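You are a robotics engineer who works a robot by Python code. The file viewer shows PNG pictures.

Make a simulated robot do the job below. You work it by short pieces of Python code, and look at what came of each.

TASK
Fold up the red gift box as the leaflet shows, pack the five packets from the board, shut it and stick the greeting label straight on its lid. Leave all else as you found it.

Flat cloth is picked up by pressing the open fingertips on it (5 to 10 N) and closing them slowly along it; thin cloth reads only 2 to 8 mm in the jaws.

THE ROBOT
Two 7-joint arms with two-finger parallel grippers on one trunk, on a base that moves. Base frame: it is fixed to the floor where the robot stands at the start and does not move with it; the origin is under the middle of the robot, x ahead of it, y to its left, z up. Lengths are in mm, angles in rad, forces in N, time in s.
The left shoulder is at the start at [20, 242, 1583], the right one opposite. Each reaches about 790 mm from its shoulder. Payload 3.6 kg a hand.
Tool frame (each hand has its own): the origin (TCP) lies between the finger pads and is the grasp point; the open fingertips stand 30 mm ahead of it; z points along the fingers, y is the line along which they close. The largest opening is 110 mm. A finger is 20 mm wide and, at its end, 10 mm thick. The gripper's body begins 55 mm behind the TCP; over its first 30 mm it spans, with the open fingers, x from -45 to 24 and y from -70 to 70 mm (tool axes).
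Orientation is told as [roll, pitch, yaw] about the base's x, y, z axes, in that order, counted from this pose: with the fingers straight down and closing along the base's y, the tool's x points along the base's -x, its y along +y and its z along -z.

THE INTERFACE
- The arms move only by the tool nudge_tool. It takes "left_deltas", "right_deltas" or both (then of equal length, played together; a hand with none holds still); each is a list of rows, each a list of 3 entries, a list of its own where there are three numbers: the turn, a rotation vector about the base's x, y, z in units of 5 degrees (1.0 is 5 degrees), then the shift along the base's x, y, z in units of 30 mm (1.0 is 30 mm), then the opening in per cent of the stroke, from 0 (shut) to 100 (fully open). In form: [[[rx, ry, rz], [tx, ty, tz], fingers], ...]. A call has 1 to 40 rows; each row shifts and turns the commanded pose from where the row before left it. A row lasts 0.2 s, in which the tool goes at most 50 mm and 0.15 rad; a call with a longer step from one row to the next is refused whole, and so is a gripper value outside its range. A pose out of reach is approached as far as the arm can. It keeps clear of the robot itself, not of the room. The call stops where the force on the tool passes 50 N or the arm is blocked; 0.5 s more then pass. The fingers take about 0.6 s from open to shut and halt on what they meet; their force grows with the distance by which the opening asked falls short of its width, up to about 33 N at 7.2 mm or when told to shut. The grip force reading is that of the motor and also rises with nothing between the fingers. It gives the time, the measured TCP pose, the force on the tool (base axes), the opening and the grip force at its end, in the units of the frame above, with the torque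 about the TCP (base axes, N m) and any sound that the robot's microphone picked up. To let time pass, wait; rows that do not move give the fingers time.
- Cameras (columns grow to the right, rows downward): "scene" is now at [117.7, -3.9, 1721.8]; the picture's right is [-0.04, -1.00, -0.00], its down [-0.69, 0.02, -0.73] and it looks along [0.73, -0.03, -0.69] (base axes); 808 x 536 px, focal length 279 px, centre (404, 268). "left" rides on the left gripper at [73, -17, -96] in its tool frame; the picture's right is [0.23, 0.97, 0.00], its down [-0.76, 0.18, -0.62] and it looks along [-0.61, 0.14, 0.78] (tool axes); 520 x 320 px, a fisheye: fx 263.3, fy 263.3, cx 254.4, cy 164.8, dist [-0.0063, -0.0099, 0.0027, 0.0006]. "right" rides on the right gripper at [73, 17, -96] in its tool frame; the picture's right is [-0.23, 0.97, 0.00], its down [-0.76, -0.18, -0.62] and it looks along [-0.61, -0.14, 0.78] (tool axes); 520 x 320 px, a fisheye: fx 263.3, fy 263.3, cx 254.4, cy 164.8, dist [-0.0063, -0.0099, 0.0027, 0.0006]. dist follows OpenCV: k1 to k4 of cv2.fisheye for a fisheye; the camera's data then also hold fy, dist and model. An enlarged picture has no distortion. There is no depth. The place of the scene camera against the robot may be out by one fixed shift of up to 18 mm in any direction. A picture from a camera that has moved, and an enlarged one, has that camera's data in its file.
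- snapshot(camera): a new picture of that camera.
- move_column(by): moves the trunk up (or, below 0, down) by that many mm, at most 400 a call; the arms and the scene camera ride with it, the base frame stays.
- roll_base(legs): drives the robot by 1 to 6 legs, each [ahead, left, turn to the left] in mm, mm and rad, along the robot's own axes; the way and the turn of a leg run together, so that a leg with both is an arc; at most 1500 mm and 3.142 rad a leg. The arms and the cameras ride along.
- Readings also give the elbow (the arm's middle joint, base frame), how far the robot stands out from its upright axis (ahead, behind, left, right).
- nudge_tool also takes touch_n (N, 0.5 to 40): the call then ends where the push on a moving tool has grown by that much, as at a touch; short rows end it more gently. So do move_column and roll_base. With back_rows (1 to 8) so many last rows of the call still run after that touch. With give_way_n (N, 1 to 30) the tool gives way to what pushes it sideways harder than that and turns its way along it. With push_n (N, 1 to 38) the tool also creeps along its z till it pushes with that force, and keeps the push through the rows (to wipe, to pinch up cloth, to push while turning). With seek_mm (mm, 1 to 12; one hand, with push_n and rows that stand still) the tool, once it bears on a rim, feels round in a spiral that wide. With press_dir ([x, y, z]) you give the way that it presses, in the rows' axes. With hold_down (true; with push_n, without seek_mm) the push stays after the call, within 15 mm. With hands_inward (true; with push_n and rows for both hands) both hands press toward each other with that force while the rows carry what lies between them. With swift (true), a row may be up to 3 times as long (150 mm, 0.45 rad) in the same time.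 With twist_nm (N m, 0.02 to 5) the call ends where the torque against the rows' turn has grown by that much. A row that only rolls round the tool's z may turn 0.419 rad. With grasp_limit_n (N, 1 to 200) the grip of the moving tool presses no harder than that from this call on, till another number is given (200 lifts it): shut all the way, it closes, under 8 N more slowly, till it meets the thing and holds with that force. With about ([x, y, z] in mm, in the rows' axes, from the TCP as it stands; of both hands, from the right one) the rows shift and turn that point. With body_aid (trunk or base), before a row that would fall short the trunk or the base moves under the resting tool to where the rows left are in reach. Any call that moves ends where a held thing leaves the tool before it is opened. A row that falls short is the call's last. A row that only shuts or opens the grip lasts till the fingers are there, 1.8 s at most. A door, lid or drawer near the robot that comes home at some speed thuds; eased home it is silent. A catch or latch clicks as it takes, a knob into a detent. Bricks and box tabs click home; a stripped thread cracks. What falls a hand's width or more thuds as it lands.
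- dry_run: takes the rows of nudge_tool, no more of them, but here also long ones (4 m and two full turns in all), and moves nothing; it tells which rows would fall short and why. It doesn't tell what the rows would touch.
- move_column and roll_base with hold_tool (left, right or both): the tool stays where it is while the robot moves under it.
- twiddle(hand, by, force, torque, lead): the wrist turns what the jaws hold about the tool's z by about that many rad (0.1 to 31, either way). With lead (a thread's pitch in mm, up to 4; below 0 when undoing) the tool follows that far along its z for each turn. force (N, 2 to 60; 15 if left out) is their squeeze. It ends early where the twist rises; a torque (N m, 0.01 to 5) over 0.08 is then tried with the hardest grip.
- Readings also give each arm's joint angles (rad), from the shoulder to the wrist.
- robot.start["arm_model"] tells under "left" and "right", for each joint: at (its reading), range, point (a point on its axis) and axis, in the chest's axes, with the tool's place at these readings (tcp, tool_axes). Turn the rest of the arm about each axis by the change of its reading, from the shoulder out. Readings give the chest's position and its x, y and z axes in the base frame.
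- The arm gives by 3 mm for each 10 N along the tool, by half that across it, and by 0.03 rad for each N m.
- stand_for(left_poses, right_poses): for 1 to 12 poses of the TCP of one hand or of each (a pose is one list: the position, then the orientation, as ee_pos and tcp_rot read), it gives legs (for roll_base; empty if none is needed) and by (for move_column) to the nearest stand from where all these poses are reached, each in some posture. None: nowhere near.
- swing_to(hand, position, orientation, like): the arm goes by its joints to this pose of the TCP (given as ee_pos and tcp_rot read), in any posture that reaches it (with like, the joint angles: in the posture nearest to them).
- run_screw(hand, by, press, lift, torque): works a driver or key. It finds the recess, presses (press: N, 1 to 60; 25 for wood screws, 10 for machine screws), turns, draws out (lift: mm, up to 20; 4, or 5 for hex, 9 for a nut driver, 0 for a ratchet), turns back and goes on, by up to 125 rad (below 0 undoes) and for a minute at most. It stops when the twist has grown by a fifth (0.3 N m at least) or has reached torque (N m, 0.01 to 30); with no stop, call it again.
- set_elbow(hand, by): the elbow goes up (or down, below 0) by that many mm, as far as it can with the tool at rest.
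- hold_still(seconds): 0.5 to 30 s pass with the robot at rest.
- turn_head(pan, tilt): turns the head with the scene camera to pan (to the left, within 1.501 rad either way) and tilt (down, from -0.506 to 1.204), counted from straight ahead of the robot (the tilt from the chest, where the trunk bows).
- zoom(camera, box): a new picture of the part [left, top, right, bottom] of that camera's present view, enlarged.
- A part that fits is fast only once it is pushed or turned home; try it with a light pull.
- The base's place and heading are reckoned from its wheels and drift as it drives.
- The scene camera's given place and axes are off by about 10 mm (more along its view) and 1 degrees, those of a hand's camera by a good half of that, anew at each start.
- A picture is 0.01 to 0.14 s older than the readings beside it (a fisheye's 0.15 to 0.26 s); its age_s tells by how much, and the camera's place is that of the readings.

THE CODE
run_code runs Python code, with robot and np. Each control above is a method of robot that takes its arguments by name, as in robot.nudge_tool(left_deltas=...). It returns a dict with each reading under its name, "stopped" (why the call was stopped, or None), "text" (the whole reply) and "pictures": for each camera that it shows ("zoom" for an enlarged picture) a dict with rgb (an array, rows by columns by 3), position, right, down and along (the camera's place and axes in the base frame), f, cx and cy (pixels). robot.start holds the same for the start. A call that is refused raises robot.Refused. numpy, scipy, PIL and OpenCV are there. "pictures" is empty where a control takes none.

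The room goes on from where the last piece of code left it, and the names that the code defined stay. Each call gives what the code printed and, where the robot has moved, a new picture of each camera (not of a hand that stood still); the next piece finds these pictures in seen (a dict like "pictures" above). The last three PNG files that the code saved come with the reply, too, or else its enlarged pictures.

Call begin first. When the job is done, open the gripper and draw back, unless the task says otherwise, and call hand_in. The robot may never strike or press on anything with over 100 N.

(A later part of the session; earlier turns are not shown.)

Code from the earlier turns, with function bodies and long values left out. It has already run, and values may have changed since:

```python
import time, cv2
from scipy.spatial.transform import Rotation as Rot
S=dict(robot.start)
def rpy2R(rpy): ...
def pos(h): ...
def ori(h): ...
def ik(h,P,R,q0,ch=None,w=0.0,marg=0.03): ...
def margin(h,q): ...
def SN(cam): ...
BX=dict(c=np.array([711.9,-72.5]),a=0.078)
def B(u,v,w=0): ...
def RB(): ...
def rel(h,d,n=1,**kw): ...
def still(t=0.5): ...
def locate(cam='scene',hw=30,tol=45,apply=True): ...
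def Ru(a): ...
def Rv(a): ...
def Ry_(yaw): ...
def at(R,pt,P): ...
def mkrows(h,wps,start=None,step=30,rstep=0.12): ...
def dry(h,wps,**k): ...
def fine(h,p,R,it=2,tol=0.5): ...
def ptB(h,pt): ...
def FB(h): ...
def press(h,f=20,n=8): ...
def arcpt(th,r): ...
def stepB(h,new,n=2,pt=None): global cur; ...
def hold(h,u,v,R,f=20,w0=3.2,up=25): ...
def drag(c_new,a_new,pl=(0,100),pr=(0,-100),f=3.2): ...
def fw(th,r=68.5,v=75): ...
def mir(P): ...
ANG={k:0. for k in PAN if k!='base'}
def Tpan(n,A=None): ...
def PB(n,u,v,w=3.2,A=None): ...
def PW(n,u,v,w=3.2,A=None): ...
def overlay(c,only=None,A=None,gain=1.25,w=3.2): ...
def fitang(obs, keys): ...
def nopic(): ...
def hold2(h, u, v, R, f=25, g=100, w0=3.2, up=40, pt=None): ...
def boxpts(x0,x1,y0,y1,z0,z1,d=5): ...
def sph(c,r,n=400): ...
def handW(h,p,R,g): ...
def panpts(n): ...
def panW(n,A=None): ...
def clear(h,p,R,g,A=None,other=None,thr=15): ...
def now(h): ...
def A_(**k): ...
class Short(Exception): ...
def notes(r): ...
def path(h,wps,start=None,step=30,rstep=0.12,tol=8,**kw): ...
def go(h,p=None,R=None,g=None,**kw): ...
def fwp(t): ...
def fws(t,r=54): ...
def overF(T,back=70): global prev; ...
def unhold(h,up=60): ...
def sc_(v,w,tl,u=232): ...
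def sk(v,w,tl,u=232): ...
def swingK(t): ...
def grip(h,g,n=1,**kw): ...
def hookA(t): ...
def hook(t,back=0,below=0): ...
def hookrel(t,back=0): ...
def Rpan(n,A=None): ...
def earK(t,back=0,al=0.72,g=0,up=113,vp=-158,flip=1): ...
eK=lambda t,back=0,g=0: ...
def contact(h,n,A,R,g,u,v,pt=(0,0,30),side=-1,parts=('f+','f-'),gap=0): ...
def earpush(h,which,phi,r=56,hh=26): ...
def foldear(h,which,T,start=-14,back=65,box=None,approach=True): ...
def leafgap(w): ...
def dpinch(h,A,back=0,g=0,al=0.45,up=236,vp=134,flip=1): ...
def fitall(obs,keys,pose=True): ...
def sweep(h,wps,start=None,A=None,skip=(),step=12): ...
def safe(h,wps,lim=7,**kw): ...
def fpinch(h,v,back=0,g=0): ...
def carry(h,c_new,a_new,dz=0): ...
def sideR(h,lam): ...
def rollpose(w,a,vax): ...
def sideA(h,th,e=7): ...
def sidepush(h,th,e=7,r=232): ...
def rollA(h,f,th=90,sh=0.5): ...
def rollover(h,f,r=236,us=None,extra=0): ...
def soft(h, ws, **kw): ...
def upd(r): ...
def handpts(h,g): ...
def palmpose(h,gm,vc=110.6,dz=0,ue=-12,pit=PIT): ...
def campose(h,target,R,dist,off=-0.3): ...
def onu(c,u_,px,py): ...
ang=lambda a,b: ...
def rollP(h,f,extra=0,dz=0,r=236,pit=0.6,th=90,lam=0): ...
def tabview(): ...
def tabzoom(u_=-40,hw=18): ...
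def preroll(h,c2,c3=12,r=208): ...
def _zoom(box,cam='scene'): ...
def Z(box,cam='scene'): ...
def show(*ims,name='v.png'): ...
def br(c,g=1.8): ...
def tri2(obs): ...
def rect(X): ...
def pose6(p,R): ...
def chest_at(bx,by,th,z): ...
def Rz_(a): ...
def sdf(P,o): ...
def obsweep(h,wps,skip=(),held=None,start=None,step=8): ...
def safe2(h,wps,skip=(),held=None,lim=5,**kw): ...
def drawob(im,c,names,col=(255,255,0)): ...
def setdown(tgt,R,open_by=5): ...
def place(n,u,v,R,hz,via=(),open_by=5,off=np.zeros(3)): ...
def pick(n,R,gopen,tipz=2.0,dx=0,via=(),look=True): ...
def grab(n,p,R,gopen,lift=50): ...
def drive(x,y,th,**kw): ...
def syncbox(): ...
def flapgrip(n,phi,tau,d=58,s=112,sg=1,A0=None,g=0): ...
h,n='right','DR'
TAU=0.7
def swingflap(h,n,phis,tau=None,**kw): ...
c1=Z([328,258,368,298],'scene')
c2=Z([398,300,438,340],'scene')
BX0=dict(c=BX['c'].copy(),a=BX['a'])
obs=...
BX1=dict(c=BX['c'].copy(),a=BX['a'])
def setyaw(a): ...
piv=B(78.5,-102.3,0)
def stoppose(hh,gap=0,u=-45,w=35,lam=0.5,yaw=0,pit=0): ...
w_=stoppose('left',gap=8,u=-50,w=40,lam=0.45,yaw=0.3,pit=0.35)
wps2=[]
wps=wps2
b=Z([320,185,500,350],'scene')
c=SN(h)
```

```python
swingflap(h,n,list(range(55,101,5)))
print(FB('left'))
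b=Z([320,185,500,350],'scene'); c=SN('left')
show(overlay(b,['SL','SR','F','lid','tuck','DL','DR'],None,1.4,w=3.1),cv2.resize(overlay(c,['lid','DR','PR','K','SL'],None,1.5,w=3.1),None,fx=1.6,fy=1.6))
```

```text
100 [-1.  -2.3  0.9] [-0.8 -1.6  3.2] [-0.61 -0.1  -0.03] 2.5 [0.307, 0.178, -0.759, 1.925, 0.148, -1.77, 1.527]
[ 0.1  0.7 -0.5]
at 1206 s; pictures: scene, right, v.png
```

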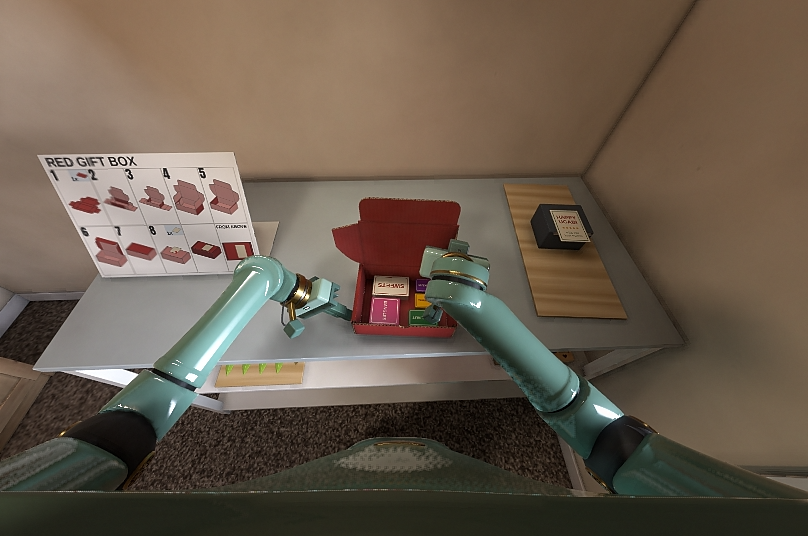

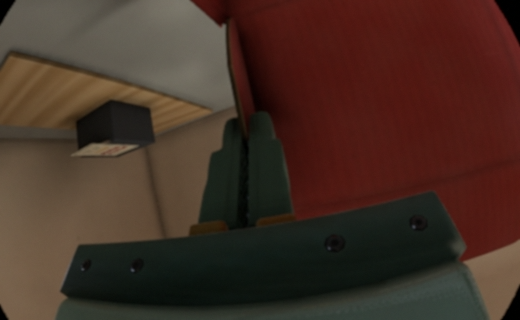

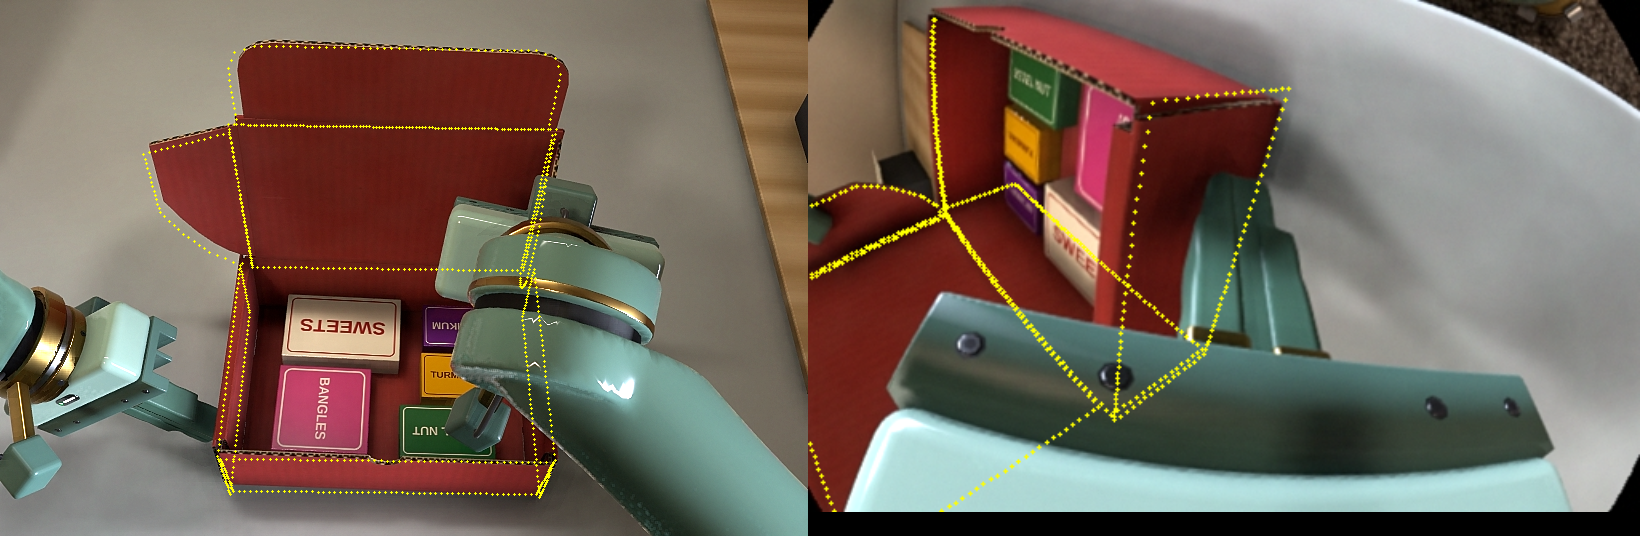

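```python
for ph in [115,130]:
    w,A=flapgrip('DR',ph,TAU); print(ph,clear('left',*now('left'),A,w,thr=0),clear('right',*w,A,thr=14))
swingflap(h,n,list(range(105,131,5)))
c0=SN('right'); im0=overlay(c0,['lid','DR'],None,1.6,w=3.1)
swingflap(h,n,list(range(125,87,-5))+[88])
grip(h,22,3); still(0.6); print(FB(h),FB('left'))
b=Z([320,185,500,350],'scene'); c=SN('right')
show(im0,overlay(c,['lid','DR'],None,1.6,w=3.1),overlay(b,['SL','SR','F','lid','tuck','DL','DR'],None,1.4,w=3.1))
```

```text
115  f+/DR:-1 f-/DR:-1
130  f+/DR:-1 f-/DR:-1
130 [-0.9 -0.6  1.7] [-0.6 -3.   4.7] [-0.87 -0.01 -0.05] 2.5 [0.438, -0.136, -0.761, 1.538, 0.044, -2.171, 2.094]
88 [1.8 1.1 1.1] [-0.9 -2.8  8.8] [-0.78 -0.33 -0.1 ] 2.4 [0.48, 0.445, -0.944, 1.991, 0.41, -1.656, 1.562]
[-0.5 -1.   0.1] [ 0.1  0.8 -0.1]
at 1217 s; pictures: scene, right, v.png
```

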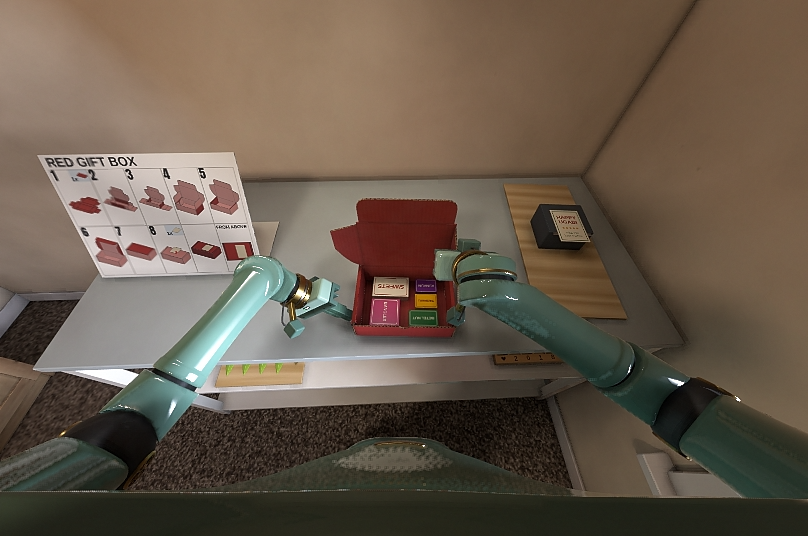

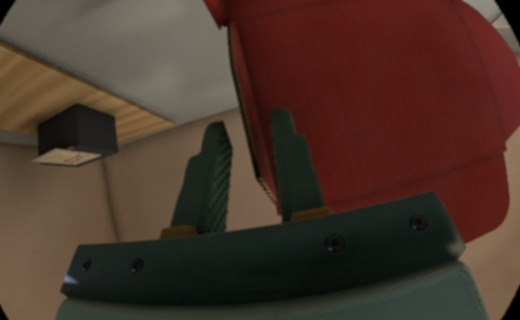

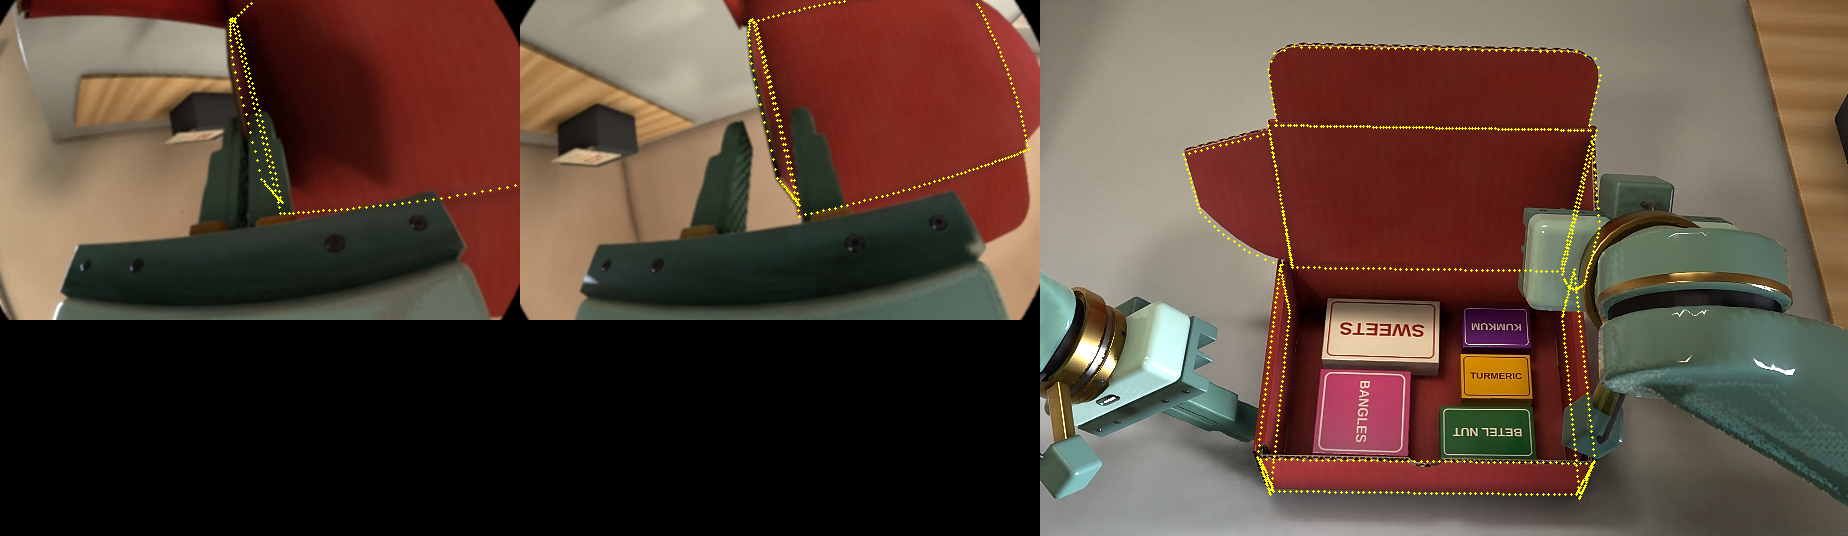

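```python
R=ori('right'); go('right',pos('right')-R[:,2]*55,R,step=15)
w_=stoppose('right',gap=25,u=-50,w=40,lam=0.7)
mid=(np.array([545,-260,960.]),Rot.from_rotvec(Rot.from_matrix(w_[1]@R.T).as_rotvec()/2).as_matrix()@R,0)
wps=[mid,(w_[0]+[0,-30,40],w_[1],0),w_]; dry('right',wps); safe2('right',wps,step=25)
wl,_=flapgrip('DL',0,TAU,g=30); pre=(wl[0]-wl[1][:,2]*60,wl[1],30)
R=ori('left')
wps=[(pos('left')+[0,30,30],R,0),(np.array([540,250,1000.]),Rot.from_rotvec(Rot.from_matrix(wl[1]@R.T).as_rotvec()/2).as_matrix()@R,30),pre]
print(sweep('left',wps[1:],start=wps[0])); dry('left',wps)
go('left',*wps[0][:2],step=15)
c1=Z([340,305,385,345],'scene'); c2=Z([425,305,470,345],'scene'); c3=Z([322,192,392,262],'scene'); c4=Z([422,205,492,280],'scene')
show(overlay(c1,['SL','F','base'],None,1.4,w=0),overlay(c2,['SR','F','base'],None,1.4,w=0))
show(overlay(c3,['lid','tuck','DL'],None,1.4,w=3.1),overlay(c4,['lid','tuck','DR'],None,1.4,w=3.1),name='w.png')
```

```text
every row is in reach
(np.float64(27.4), 'f-/DL s=1.00')
every row is in reach
at 1222 s; pictures: scene, right, left, v.png, w.png
```

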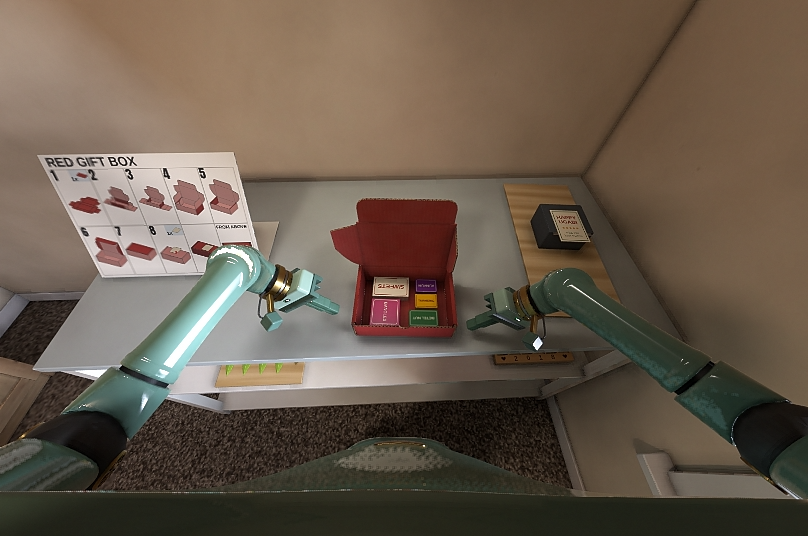

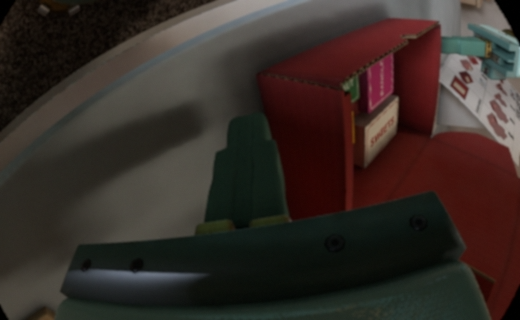

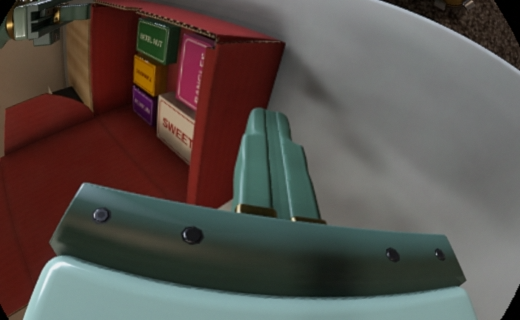

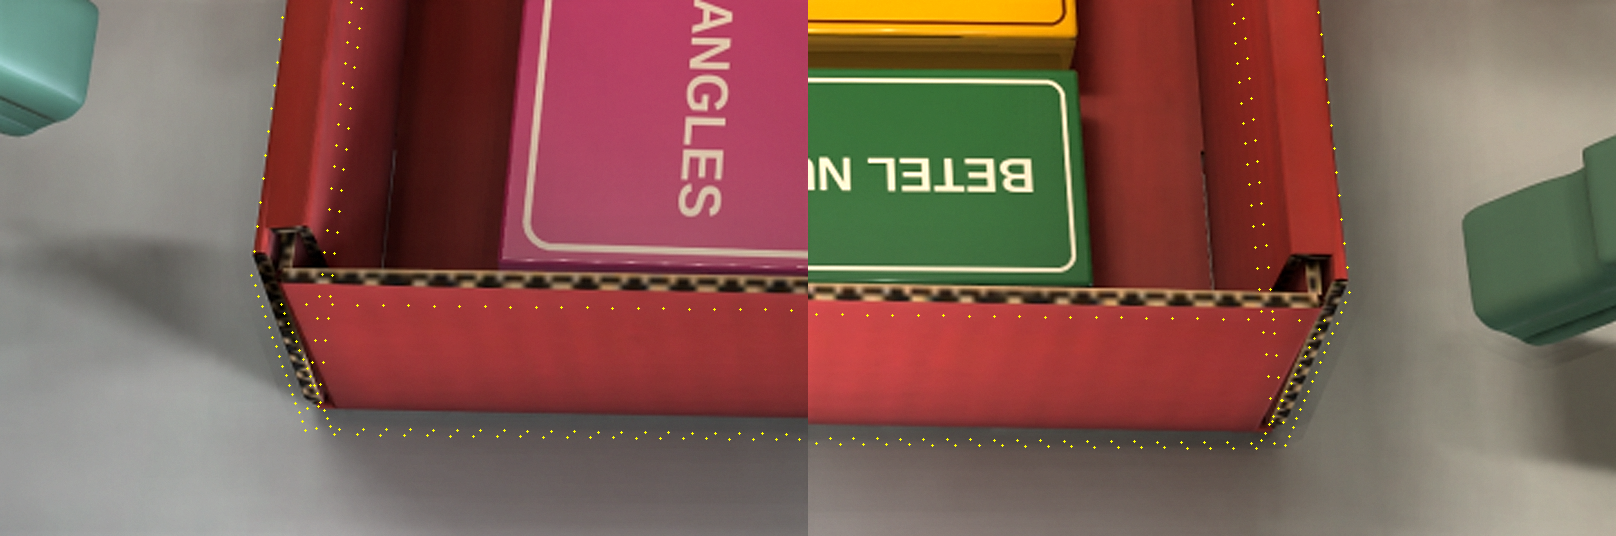

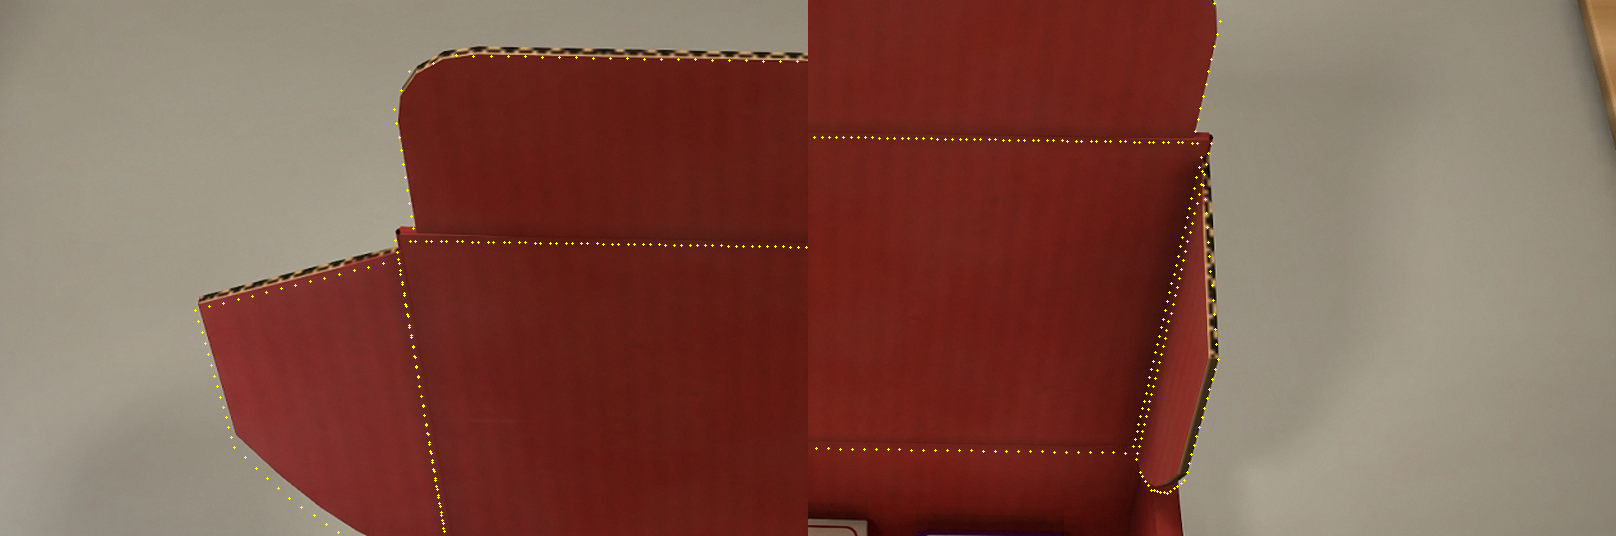

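```python
obs=[(c1,'F',(-143.5,110,0),(283,282)),(c2,'F',(-143.5,-110,0),(510,307)),(c1,'base',(-76,113.5,0),(318,407)),(c2,'base',(-76,-113.5,0),(460,431)),
(c1,'SL',(-77,181.7,0),(254,252)),(c2,'SR',(-77,-181.7,0),(539,280)),
(c3,'DL',(267.4,160.2,3.1),(199,303)),(c3,'DL',(209,160.2,3.1),(236,435)),(c4,'DR',(267.4,-160.2,3.1),(400,358)),(c4,'DR',(267.4,-160.2,0),(411,358)),
(c3,'lid',(295,97,3.1),(416,234)),(c4,'lid',(295,-97,3.1),(386,138)),(c3,'tuck',(357,72,3.1),(490,53))]
fitall(obs,['F','lid','DL','DR','tuck']); syncbox()
w_=stoppose('right',gap=0.5,u=-50,w=40,lam=0.7)
go('right',w_[0]+[0,-5,0],w_[1],step=10); go('right',w_[0],w_[1],step=2)
h,n='left','DL'
wl,_=flapgrip('DL',ANG['DL'],TAU,g=30); pre=(wl[0]-wl[1][:,2]*60,wl[1],30)
safe('left',[wps[1],pre],step=25); still(0.6); print(S['left_joint angles'],S['left_elbow'])
c=SN('left'); show(cv2.resize(overlay(c,['lid','DL','tuck','PL'],None,1.5,w=1.55),None,fx=2,fy=2))
```

```text
box [579.7 -27.2] 0.0003 {'F': 86.6, 'lid': -0.9, 'DL': -0.4, 'DR': 90.6, 'tuck': -0.0} [0.5 0.3 0.5 0.5 0.5 0.5 0.5 0.7 0.3 0.2 0.5 0.7 0.4]
[0.73, 0.363, -0.22, 1.176, 2.021, -2.087, -0.719] [374.9, 323.2, 1086.6]
at 1228 s; pictures: scene, right, left, v.png
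```

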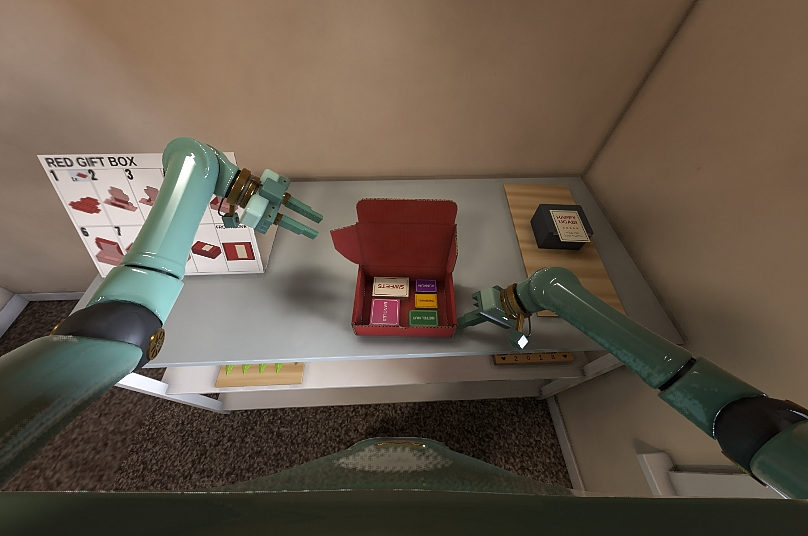

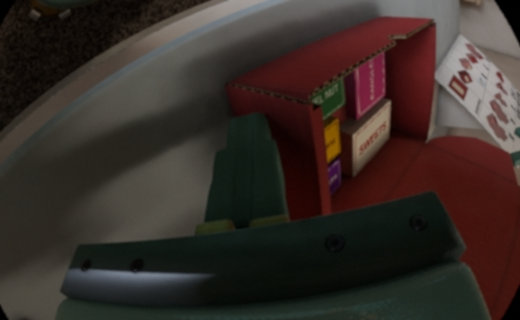

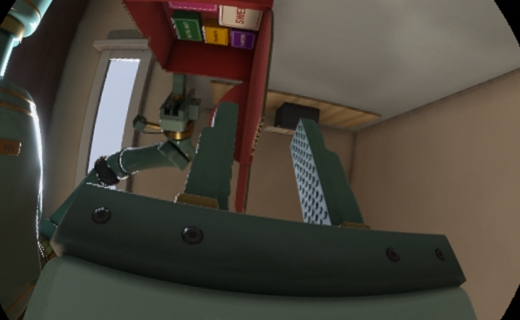

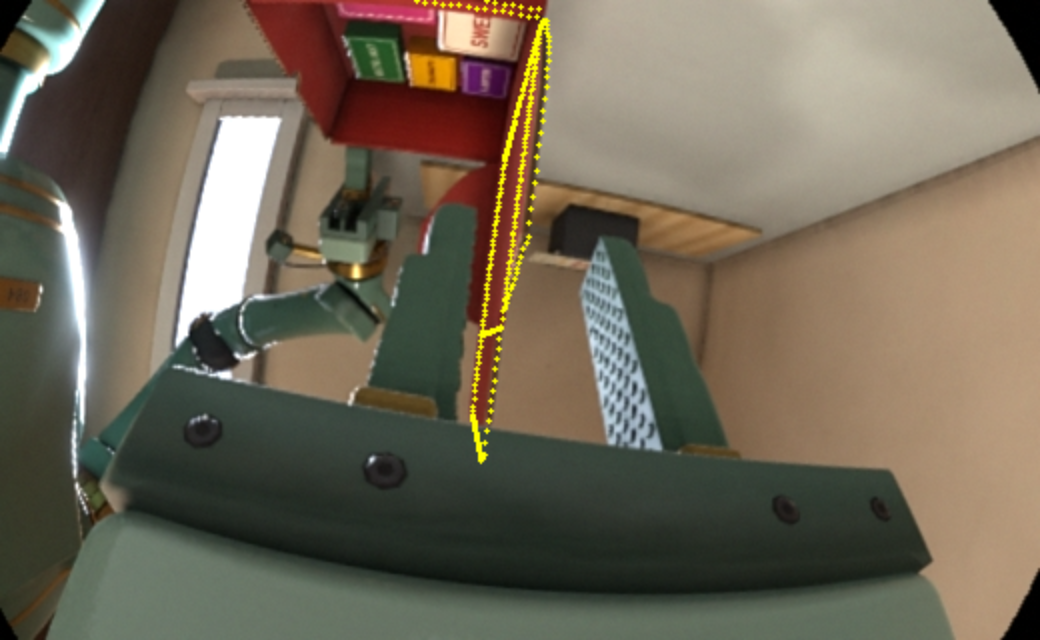

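```python
r=upd(robot.set_elbow(hand='left',by=65)); print(S['left_joint angles'],S['left_elbow'])
rows=mkrows('left',[flapgrip(n,ph,TAU)[0] for ph in range(0,131,10)],step=1e4,rstep=10)
t=robot.dry_run(left_deltas=rows)['text']; print(t)
assert 'every row' in t
go(h,wl[0],wl[1],g=30,step=15); fine(h,wl[0],wl[1])
grip(h,0,5,grasp_limit_n=200); print(S[h+'_opening'],S[h+'_grip_force'],FB(h))
swingflap(h,n,list(range(5,51,5))); print(FB('right'))
swingflap(h,n,list(range(55,101,5))); print(FB('right'),S['left_elbow'])
b=Z([320,185,500,350],'scene'); c=SN(h)
show(overlay(b,['SL','SR','F','lid','tuck','DL','DR'],None,1.4,w=3.1),cv2.resize(overlay(c,['lid','DL','PL','K'],None,1.5,w=3.1),None,fx=1.6,fy=1.6))
```

```text
[0.955, 0.668, -0.922, 1.176, 2.335, -1.548, -0.983] [382.3, 395.6, 1151.2]
every row is in reach
2.2 33.2 [ 0.7 -0.5  0.6]
50 [-0.5  1.7  0.4] [0.  1.1 1.4] [-0.54  0.01 -0.07] 2.3 [0.555, 0.747, -0.904, 1.902, 0.897, -0.878, 0.407]
[ 0.4 -1.1 -0.3]
100 [ 0.1 -0.2  1.8] [1.4 2.7 3.7] [-0.74 -0.28  0.06] 2.6 [0.312, 0.115, -0.744, 1.885, 0.138, -1.758, 1.372]
[-0.8 -1.7 -0.8] [266.7, 237.0, 999.8]
at 1244 s; pictures: scene, left, v.png
```

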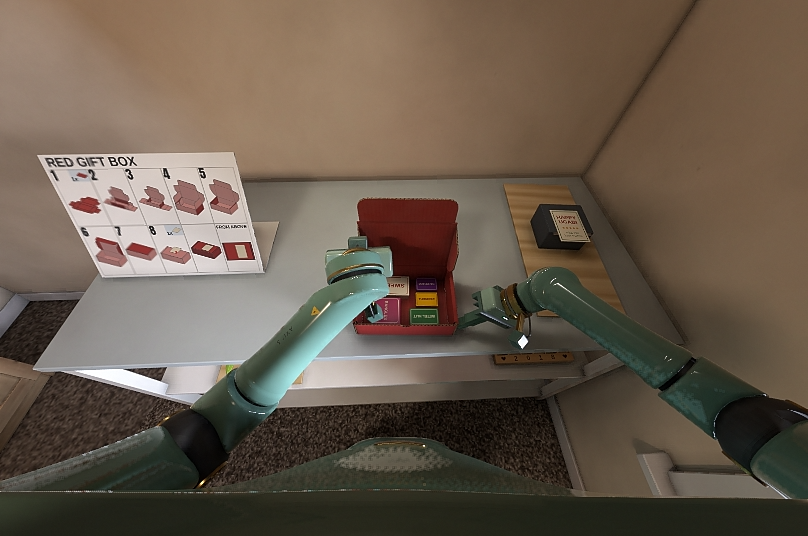

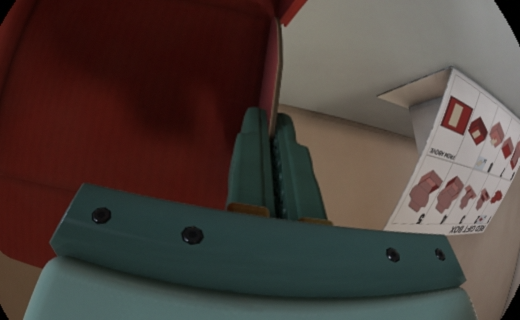

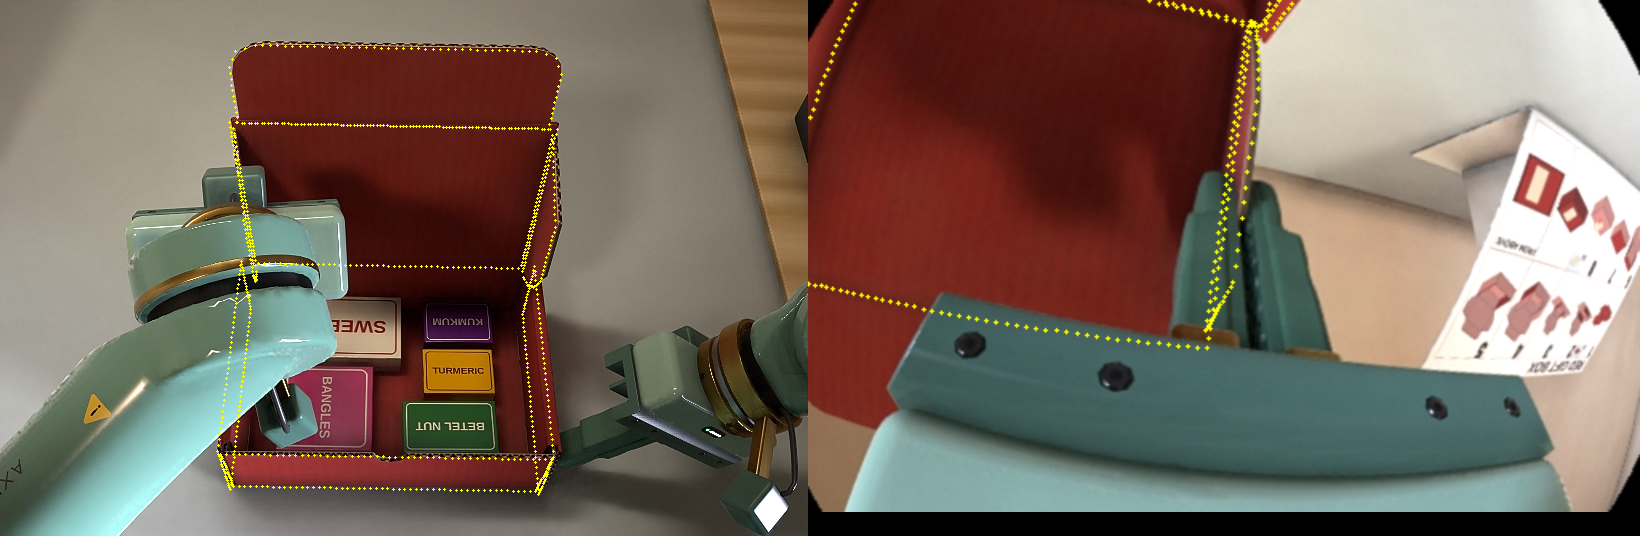

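```python
swingflap(h,n,list(range(105,126,5))+[127])
swingflap(h,n,list(range(122,87,-5))+[87])
grip(h,22,3); still(0.6)
R=ori('left'); go('left',pos('left')-R[:,2]*55,R,step=15)
R=ori('right'); go('right',pos('right')+[0,-35,35],R,step=15)
Rl=rpy2R([0,-0.3,-0.2]); safe('left',[(np.array([530,230,1010.]),Rl,30)],step=25); still(0.5)
c1=Z([340,305,385,345],'scene'); c2=Z([425,305,470,345],'scene'); c3=Z([322,205,392,280],'scene'); c4=Z([422,205,492,280],'scene')
show(overlay(c1,['SL','F','base'],None,1.4,w=0),overlay(c2,['SR','F','base'],None,1.4,w=0))
show(overlay(c3,['lid','tuck','DL'],None,1.4,w=3.1),overlay(c4,['lid','tuck','DR'],None,1.4,w=3.1),name='w.png')
```

```text
127 [ 0.5 -0.3  0.6] [-1.   1.3  5.5] [-0.82 -0.24 -0.01] 3.0 [0.454, -0.126, -0.796, 1.538, 0.082, -2.142, 1.944]
87 [-0.2 -0.6 -0.9] [-0.8 -0.7  4. ] [-0.91 -0.2  -0.04] 2.6 [0.508, 0.443, -1.002, 1.97, 0.367, -1.606, 1.454]
at 1258 s; pictures: scene, right, left, v.png, w.png
```

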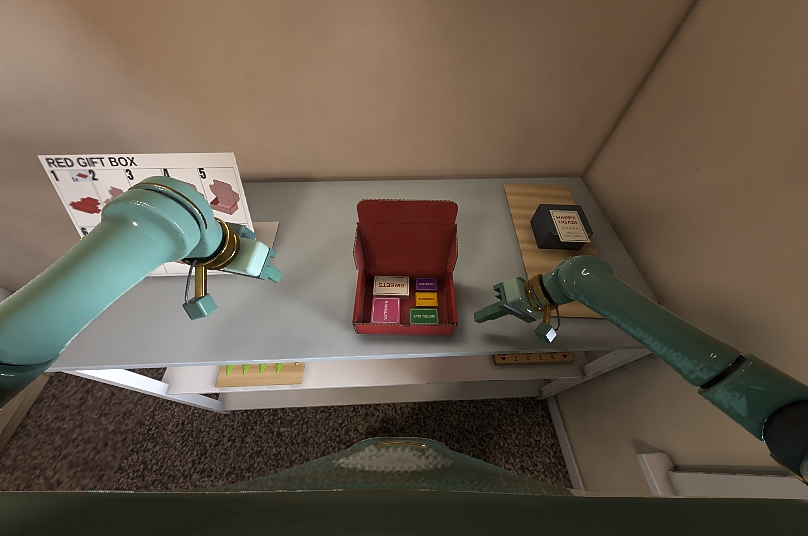

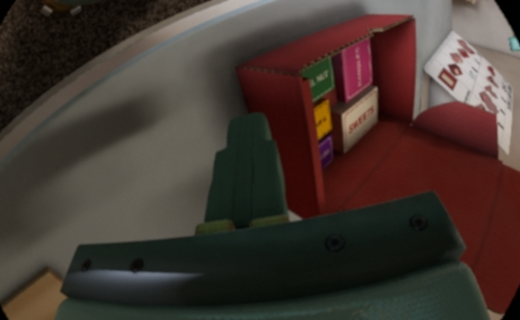

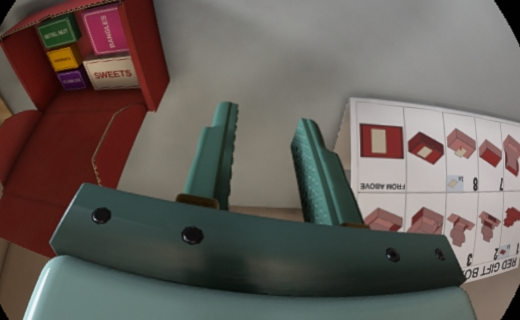

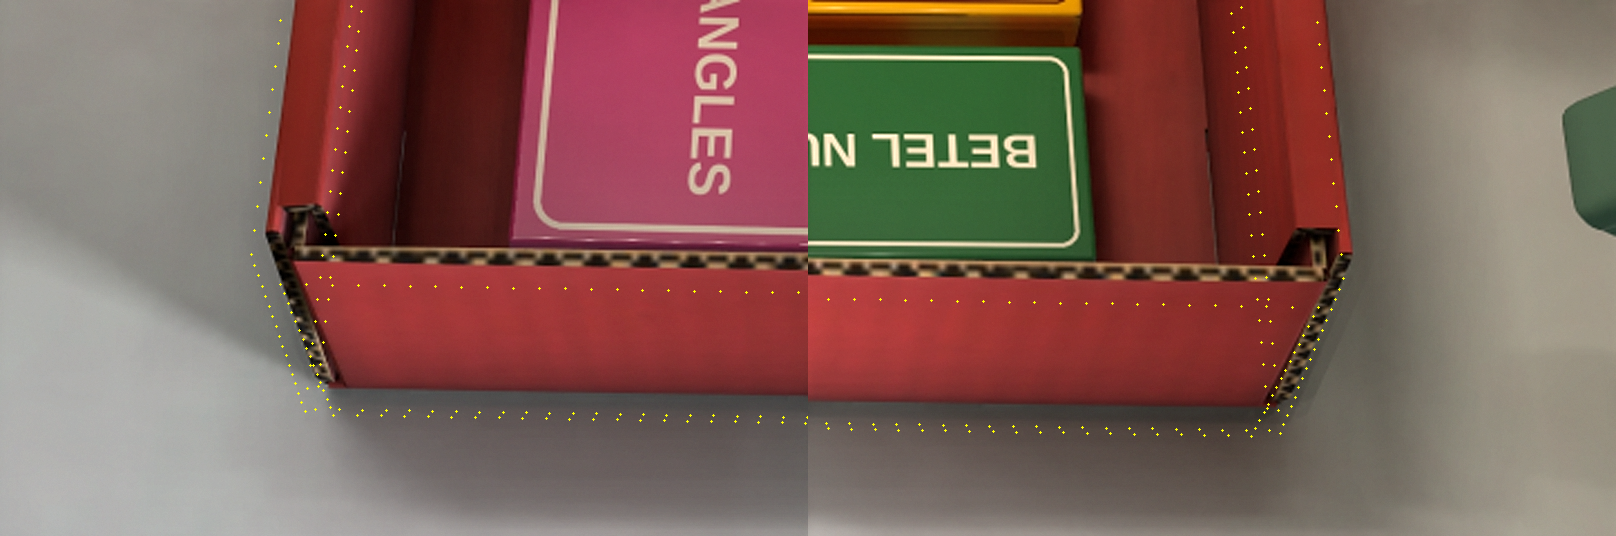

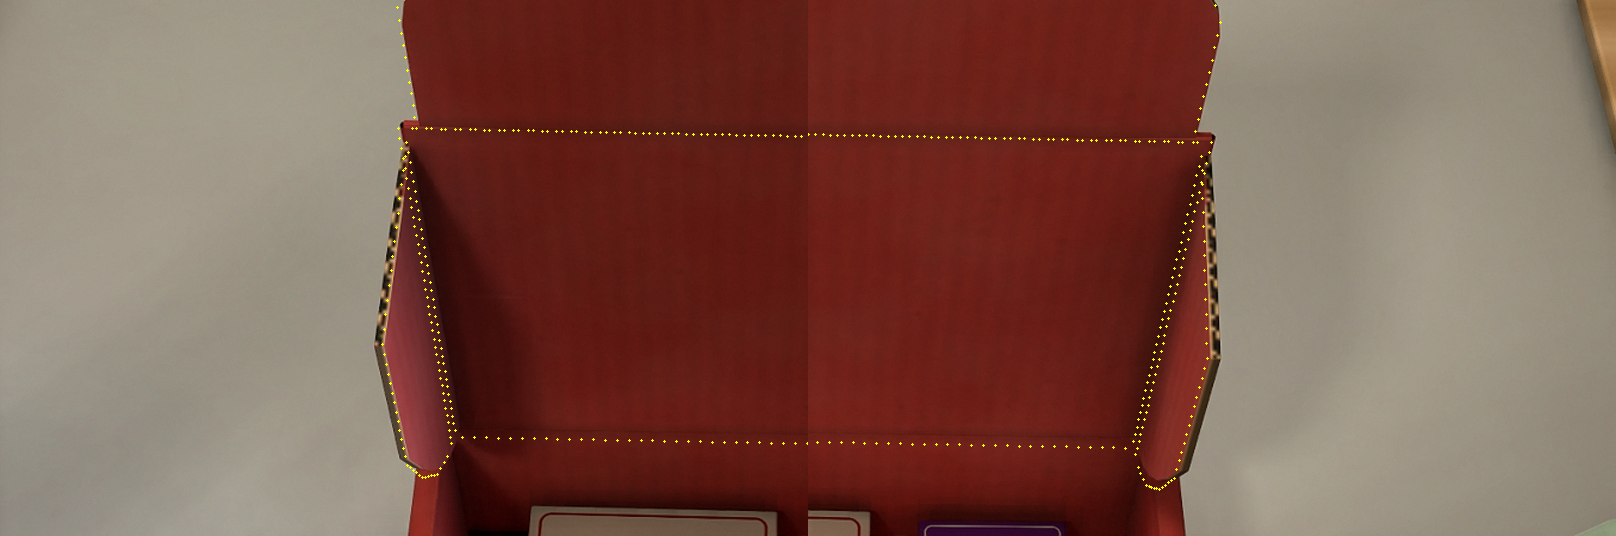

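```python
obs=[(c1,'F',(-143.5,110,0),(294,262)),(c2,'F',(-143.5,-110,0),(516,281)),(c1,'base',(-76,113.5,0),(328,387)),(c2,'base',(-76,-113.5,0),(465,407)),
(c1,'SL',(-77,181.7,0),(266,232)),(c2,'SR',(-77,-181.7,0),(544,253)),
(c3,'DL',(267.4,160.2,3.1),(385,347)),(c3,'DL',(267.4,160.2,0),(375,347)),(c4,'DR',(267.4,-160.2,3.1),(403,359)),(c4,'DR',(267.4,-160.2,0),(413,359)),
(c3,'lid',(295,97,3.1),(418,128)),(c4,'lid',(295,-97,3.1),(389,138))]
fitall(obs,['F','lid','DL','DR']); syncbox()
def tuckgrip(th,phi,tau=0.0,r=63,v=0,sg=1,g=0):
    A=A_(lid=th,tuck=phi); P=PW('tuck',295+r,v,1.55,A); er=PW('tuck',296+r,v,1.55,A)-P; ev=PW('tuck',295+r,v-1,1.55,A)-P
    zt=-(np.cos(tau)*er+np.sin(tau)*ev); xt=sg*(np.cos(tau)*ev-np.sin(tau)*er)
    return (P,np.c_[xt,np.cross(zt,xt),zt],g),A
h='right'
for tau in [0,0.35,0.6]:
    q=np.array(S['right_joint angles']); out=[]
    for ph in [0,20,40,60,80,97]:
        w,A=tuckgrip(ANG['lid']+ph*0.08,ph,tau,v=-15); q,ep,er=ik(h,w[0],w[1],q,w=0.02); out.append((ph,round(ep),round(margin(h,q).min(),2)))
    print(tau,out,q.round(2),clear(h,*w,A,thr=20))
```

```text
box [583.9 -28.6] 0.0041 {'F': 86.6, 'lid': 0.7, 'DL': 86.5, 'DR': 90.4} [0.2 0.2 0.3 0.5 0.4 0.3 0.2 0.4 0.3 0.2 0.6 0.9]
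0 [(0, 0, np.float64(0.49)), (20, 0, np.float64(0.63)), (40, 0, np.float64(0.59)), (60, 0, np.float64(0.55)), (80, 0, np.float64(0.67)), (97, 0, np.float64(0.58))] [ 0.88  0.18 -1.96  1.47 -0.22 -2.2   1.22] f+/tuck:-2 f-/tuck:-2
0.35 [(0, 0, np.float64(0.62)), (20, 0, np.float64(0.75)), (40, 0, np.float64(0.49)), (60, 0, np.float64(0.45)), (80, 0, np.float64(0.63)), (97, 0, np.float64(0.82))] [ 0.65  0.42 -1.59  1.59 -1.04 -1.36  0.81] f+/tuck:-1 f-/tuck:-1
0.6 [(0, 0, np.float64(0.68)), (20, 0, np.float64(0.74)), (40, 0, np.float64(0.51)), (60, 0, np.float64(0.47)), (80, 0, np.float64(0.63)), (97, 0, np.float64(0.5))] [-0.02  0.1  -0.47  1.62 -0.5   0.37 -1.35] f+/tuck:-1 f-/tuck:-1
at 1258 s; pictures: none, as the robot has not moved
```

```python
TT=0.15
w,A=tuckgrip(ANG['lid'],0,TT,v=-8,g=30); pre=(w[0]-w[1][:,2]*50,w[1],30); R=ori('right')
def slerp(Ra,Rb,s): return Rot.from_rotvec(Rot.from_matrix(Rb@Ra.T).as_rotvec()*s).as_matrix()@Ra
wps=[(np.array([560,-260,980.]),slerp(R,w[1],0.3),30),(np.array([610,-190,1120.]),slerp(R,w[1],0.7),30),pre]
allw=wps+[tuckgrip(ANG['lid']+ph*0.08,ph,TT,v=-8)[0] for ph in [0,20,40,60,80,97]]
t=robot.dry_run(right_deltas=mkrows('right',allw,step=1e4,rstep=10))['text']; print(t); assert 'every row' in t
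safe2('right',wps,step=25); still(0.6); print(S['right_joint angles'],S['right_elbow'])
c=SN('right'); show(cv2.resize(overlay(c,['lid','DR','tuck','DL'],None,1.5,w=1.55),None,fx=2,fy=2))
```

```text
every row is in reach
[1.311, 0.155, -1.035, 1.283, 1.97, -2.217, 0.267] [476.7, -285.3, 1214.3]
at 1263 s; pictures: scene, right, v.png
```

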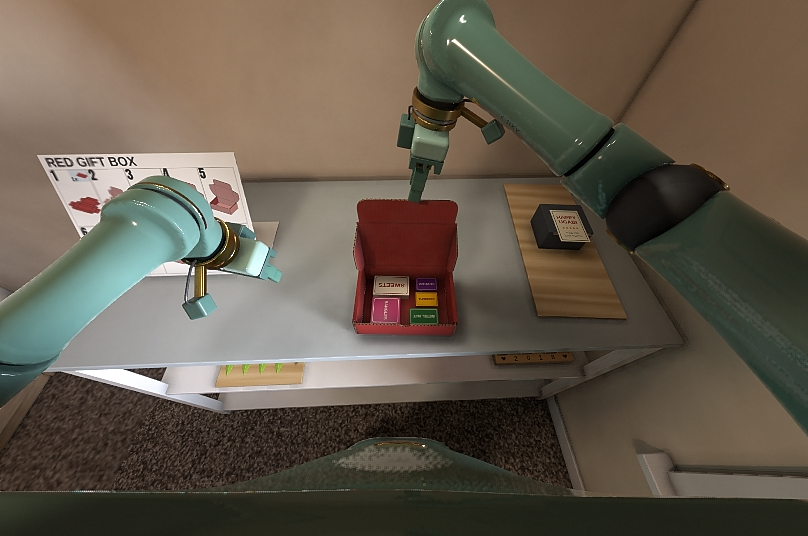

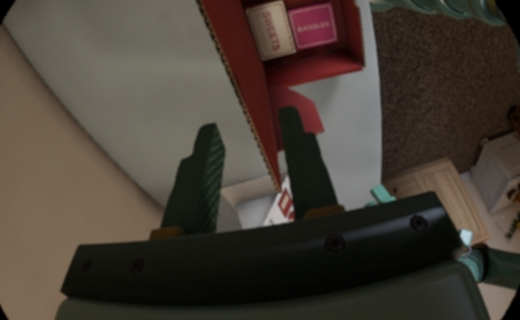

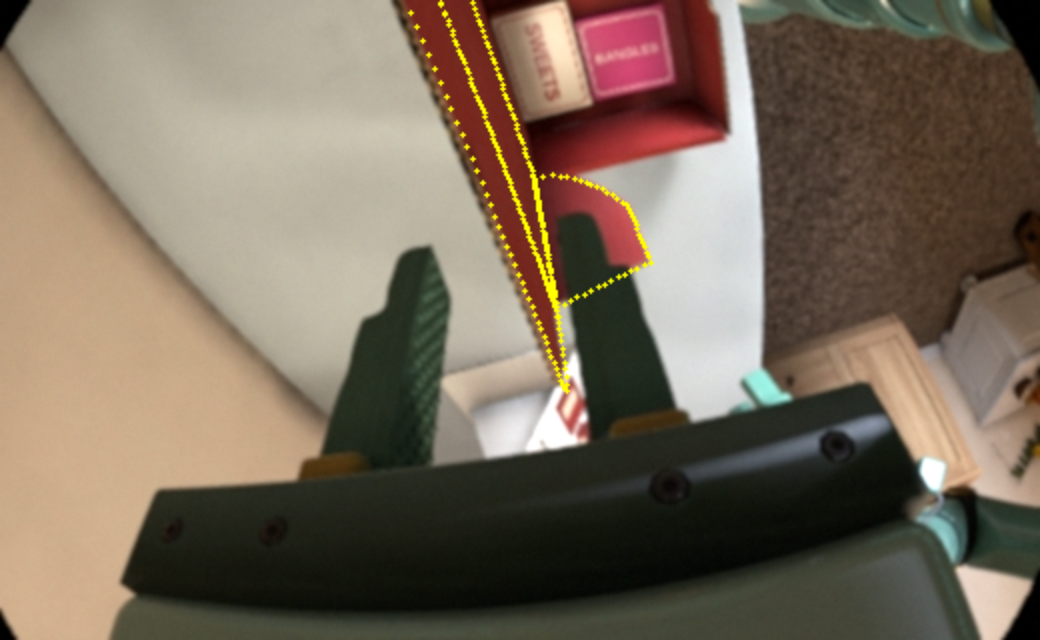

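```python
th0=ANG['lid']
go(h,w[0],w[1],g=30,step=15); fine(h,w[0],w[1])
grip(h,0,5,grasp_limit_n=200); print(S[h+'_opening'],S[h+'_grip_force'],FB(h))
thf=lambda ph: th0+ph*0.115
def swingtuck(phis,ths=None):
    ths=[thf(p) for p in phis] if ths is None else ths
    wps=[tuckgrip(t,ph,TT,v=-8)[0] for t,ph in zip(ths,phis)]
    path(h,wps,step=12,rstep=0.06); still(0.6); ANG.update(lid=ths[-1],tuck=phis[-1])
    print(phis[-1],(pos(h)-wps[-1][0]).round(1),FB(h),np.round(S[h+'_moment'],2),S[h+'_opening'],S[h+'_joint angles'])
swingtuck(list(range(5,56,5)))
b=Z([320,185,500,350],'scene'); c=SN('left')
show(overlay(b,['SL','SR','F','lid','tuck','DL','DR'],None,1.4,w=3.1),cv2.resize(overlay(c,['lid','DL','PL','tuck'],None,1.5,w=0),None,fx=1.6,fy=1.6))
```

```text
1.8 33.5 [-0.8  1.3  0.1]
55 [ 0.2 -0.2  1. ] [-1.4  0.2  2.2] [-0.58  0.15 -0.18] 2.5 [0.84, 0.374, -1.405, 2.028, 0.335, -1.784, 0.438]
at 1273 s; pictures: scene, right, v.png
```

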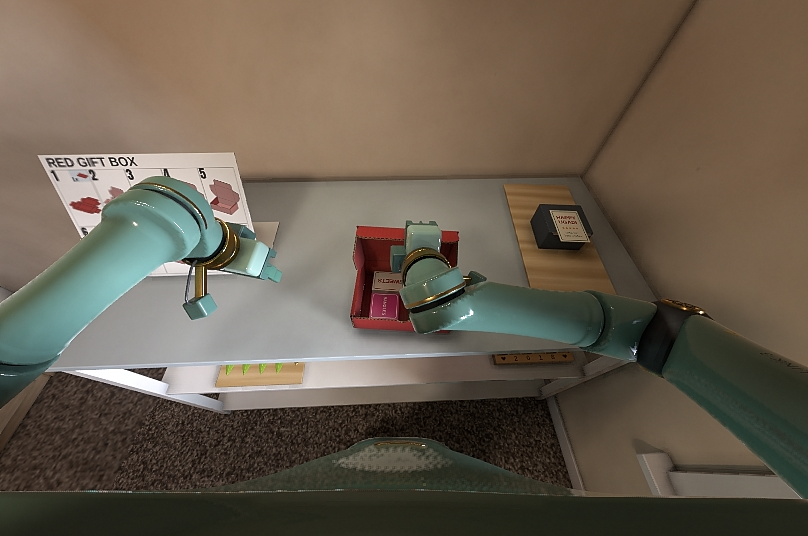

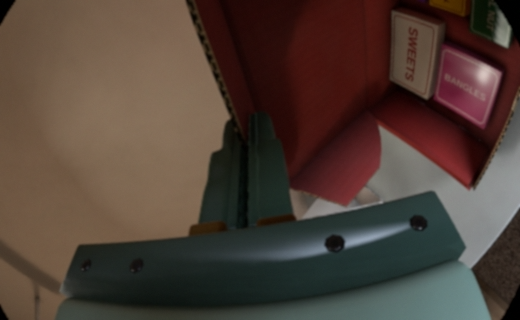

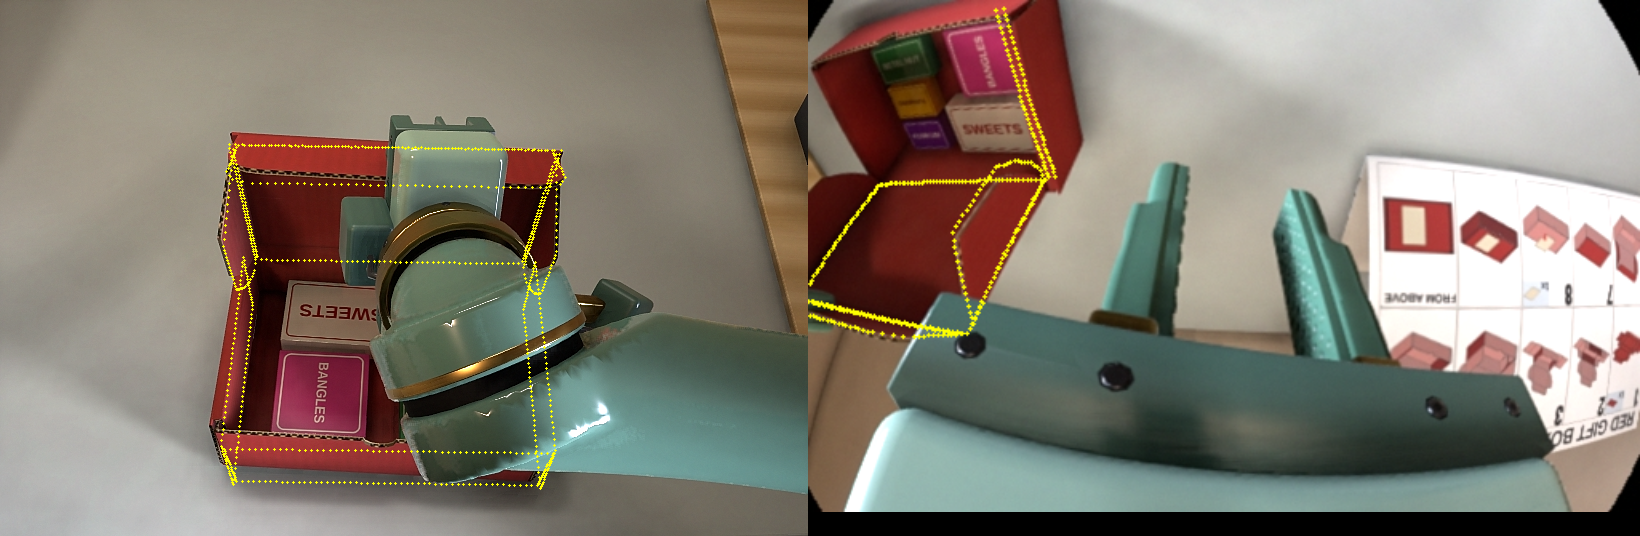

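```python
swingtuck(list(range(60,101,5)))
b=Z([320,185,500,350],'scene'); c=SN('left')
ims=[overlay(b,['SL','SR','F','lid','tuck','DL','DR'],None,1.4,w=3.1),cv2.resize(overlay(c,['lid','DL','PL','tuck'],None,1.5,w=0),None,fx=1.6,fy=1.6)]
show(*ims)
```

```text
100 [ 1.1  0.  -0.2] [0.1 0.5 2.8] [-0.64  0.01 -0.09] 2.8 [0.703, 0.255, -1.754, 1.398, -0.817, -1.805, 1.084]
at 1277 s; pictures: scene, right, v.png
```

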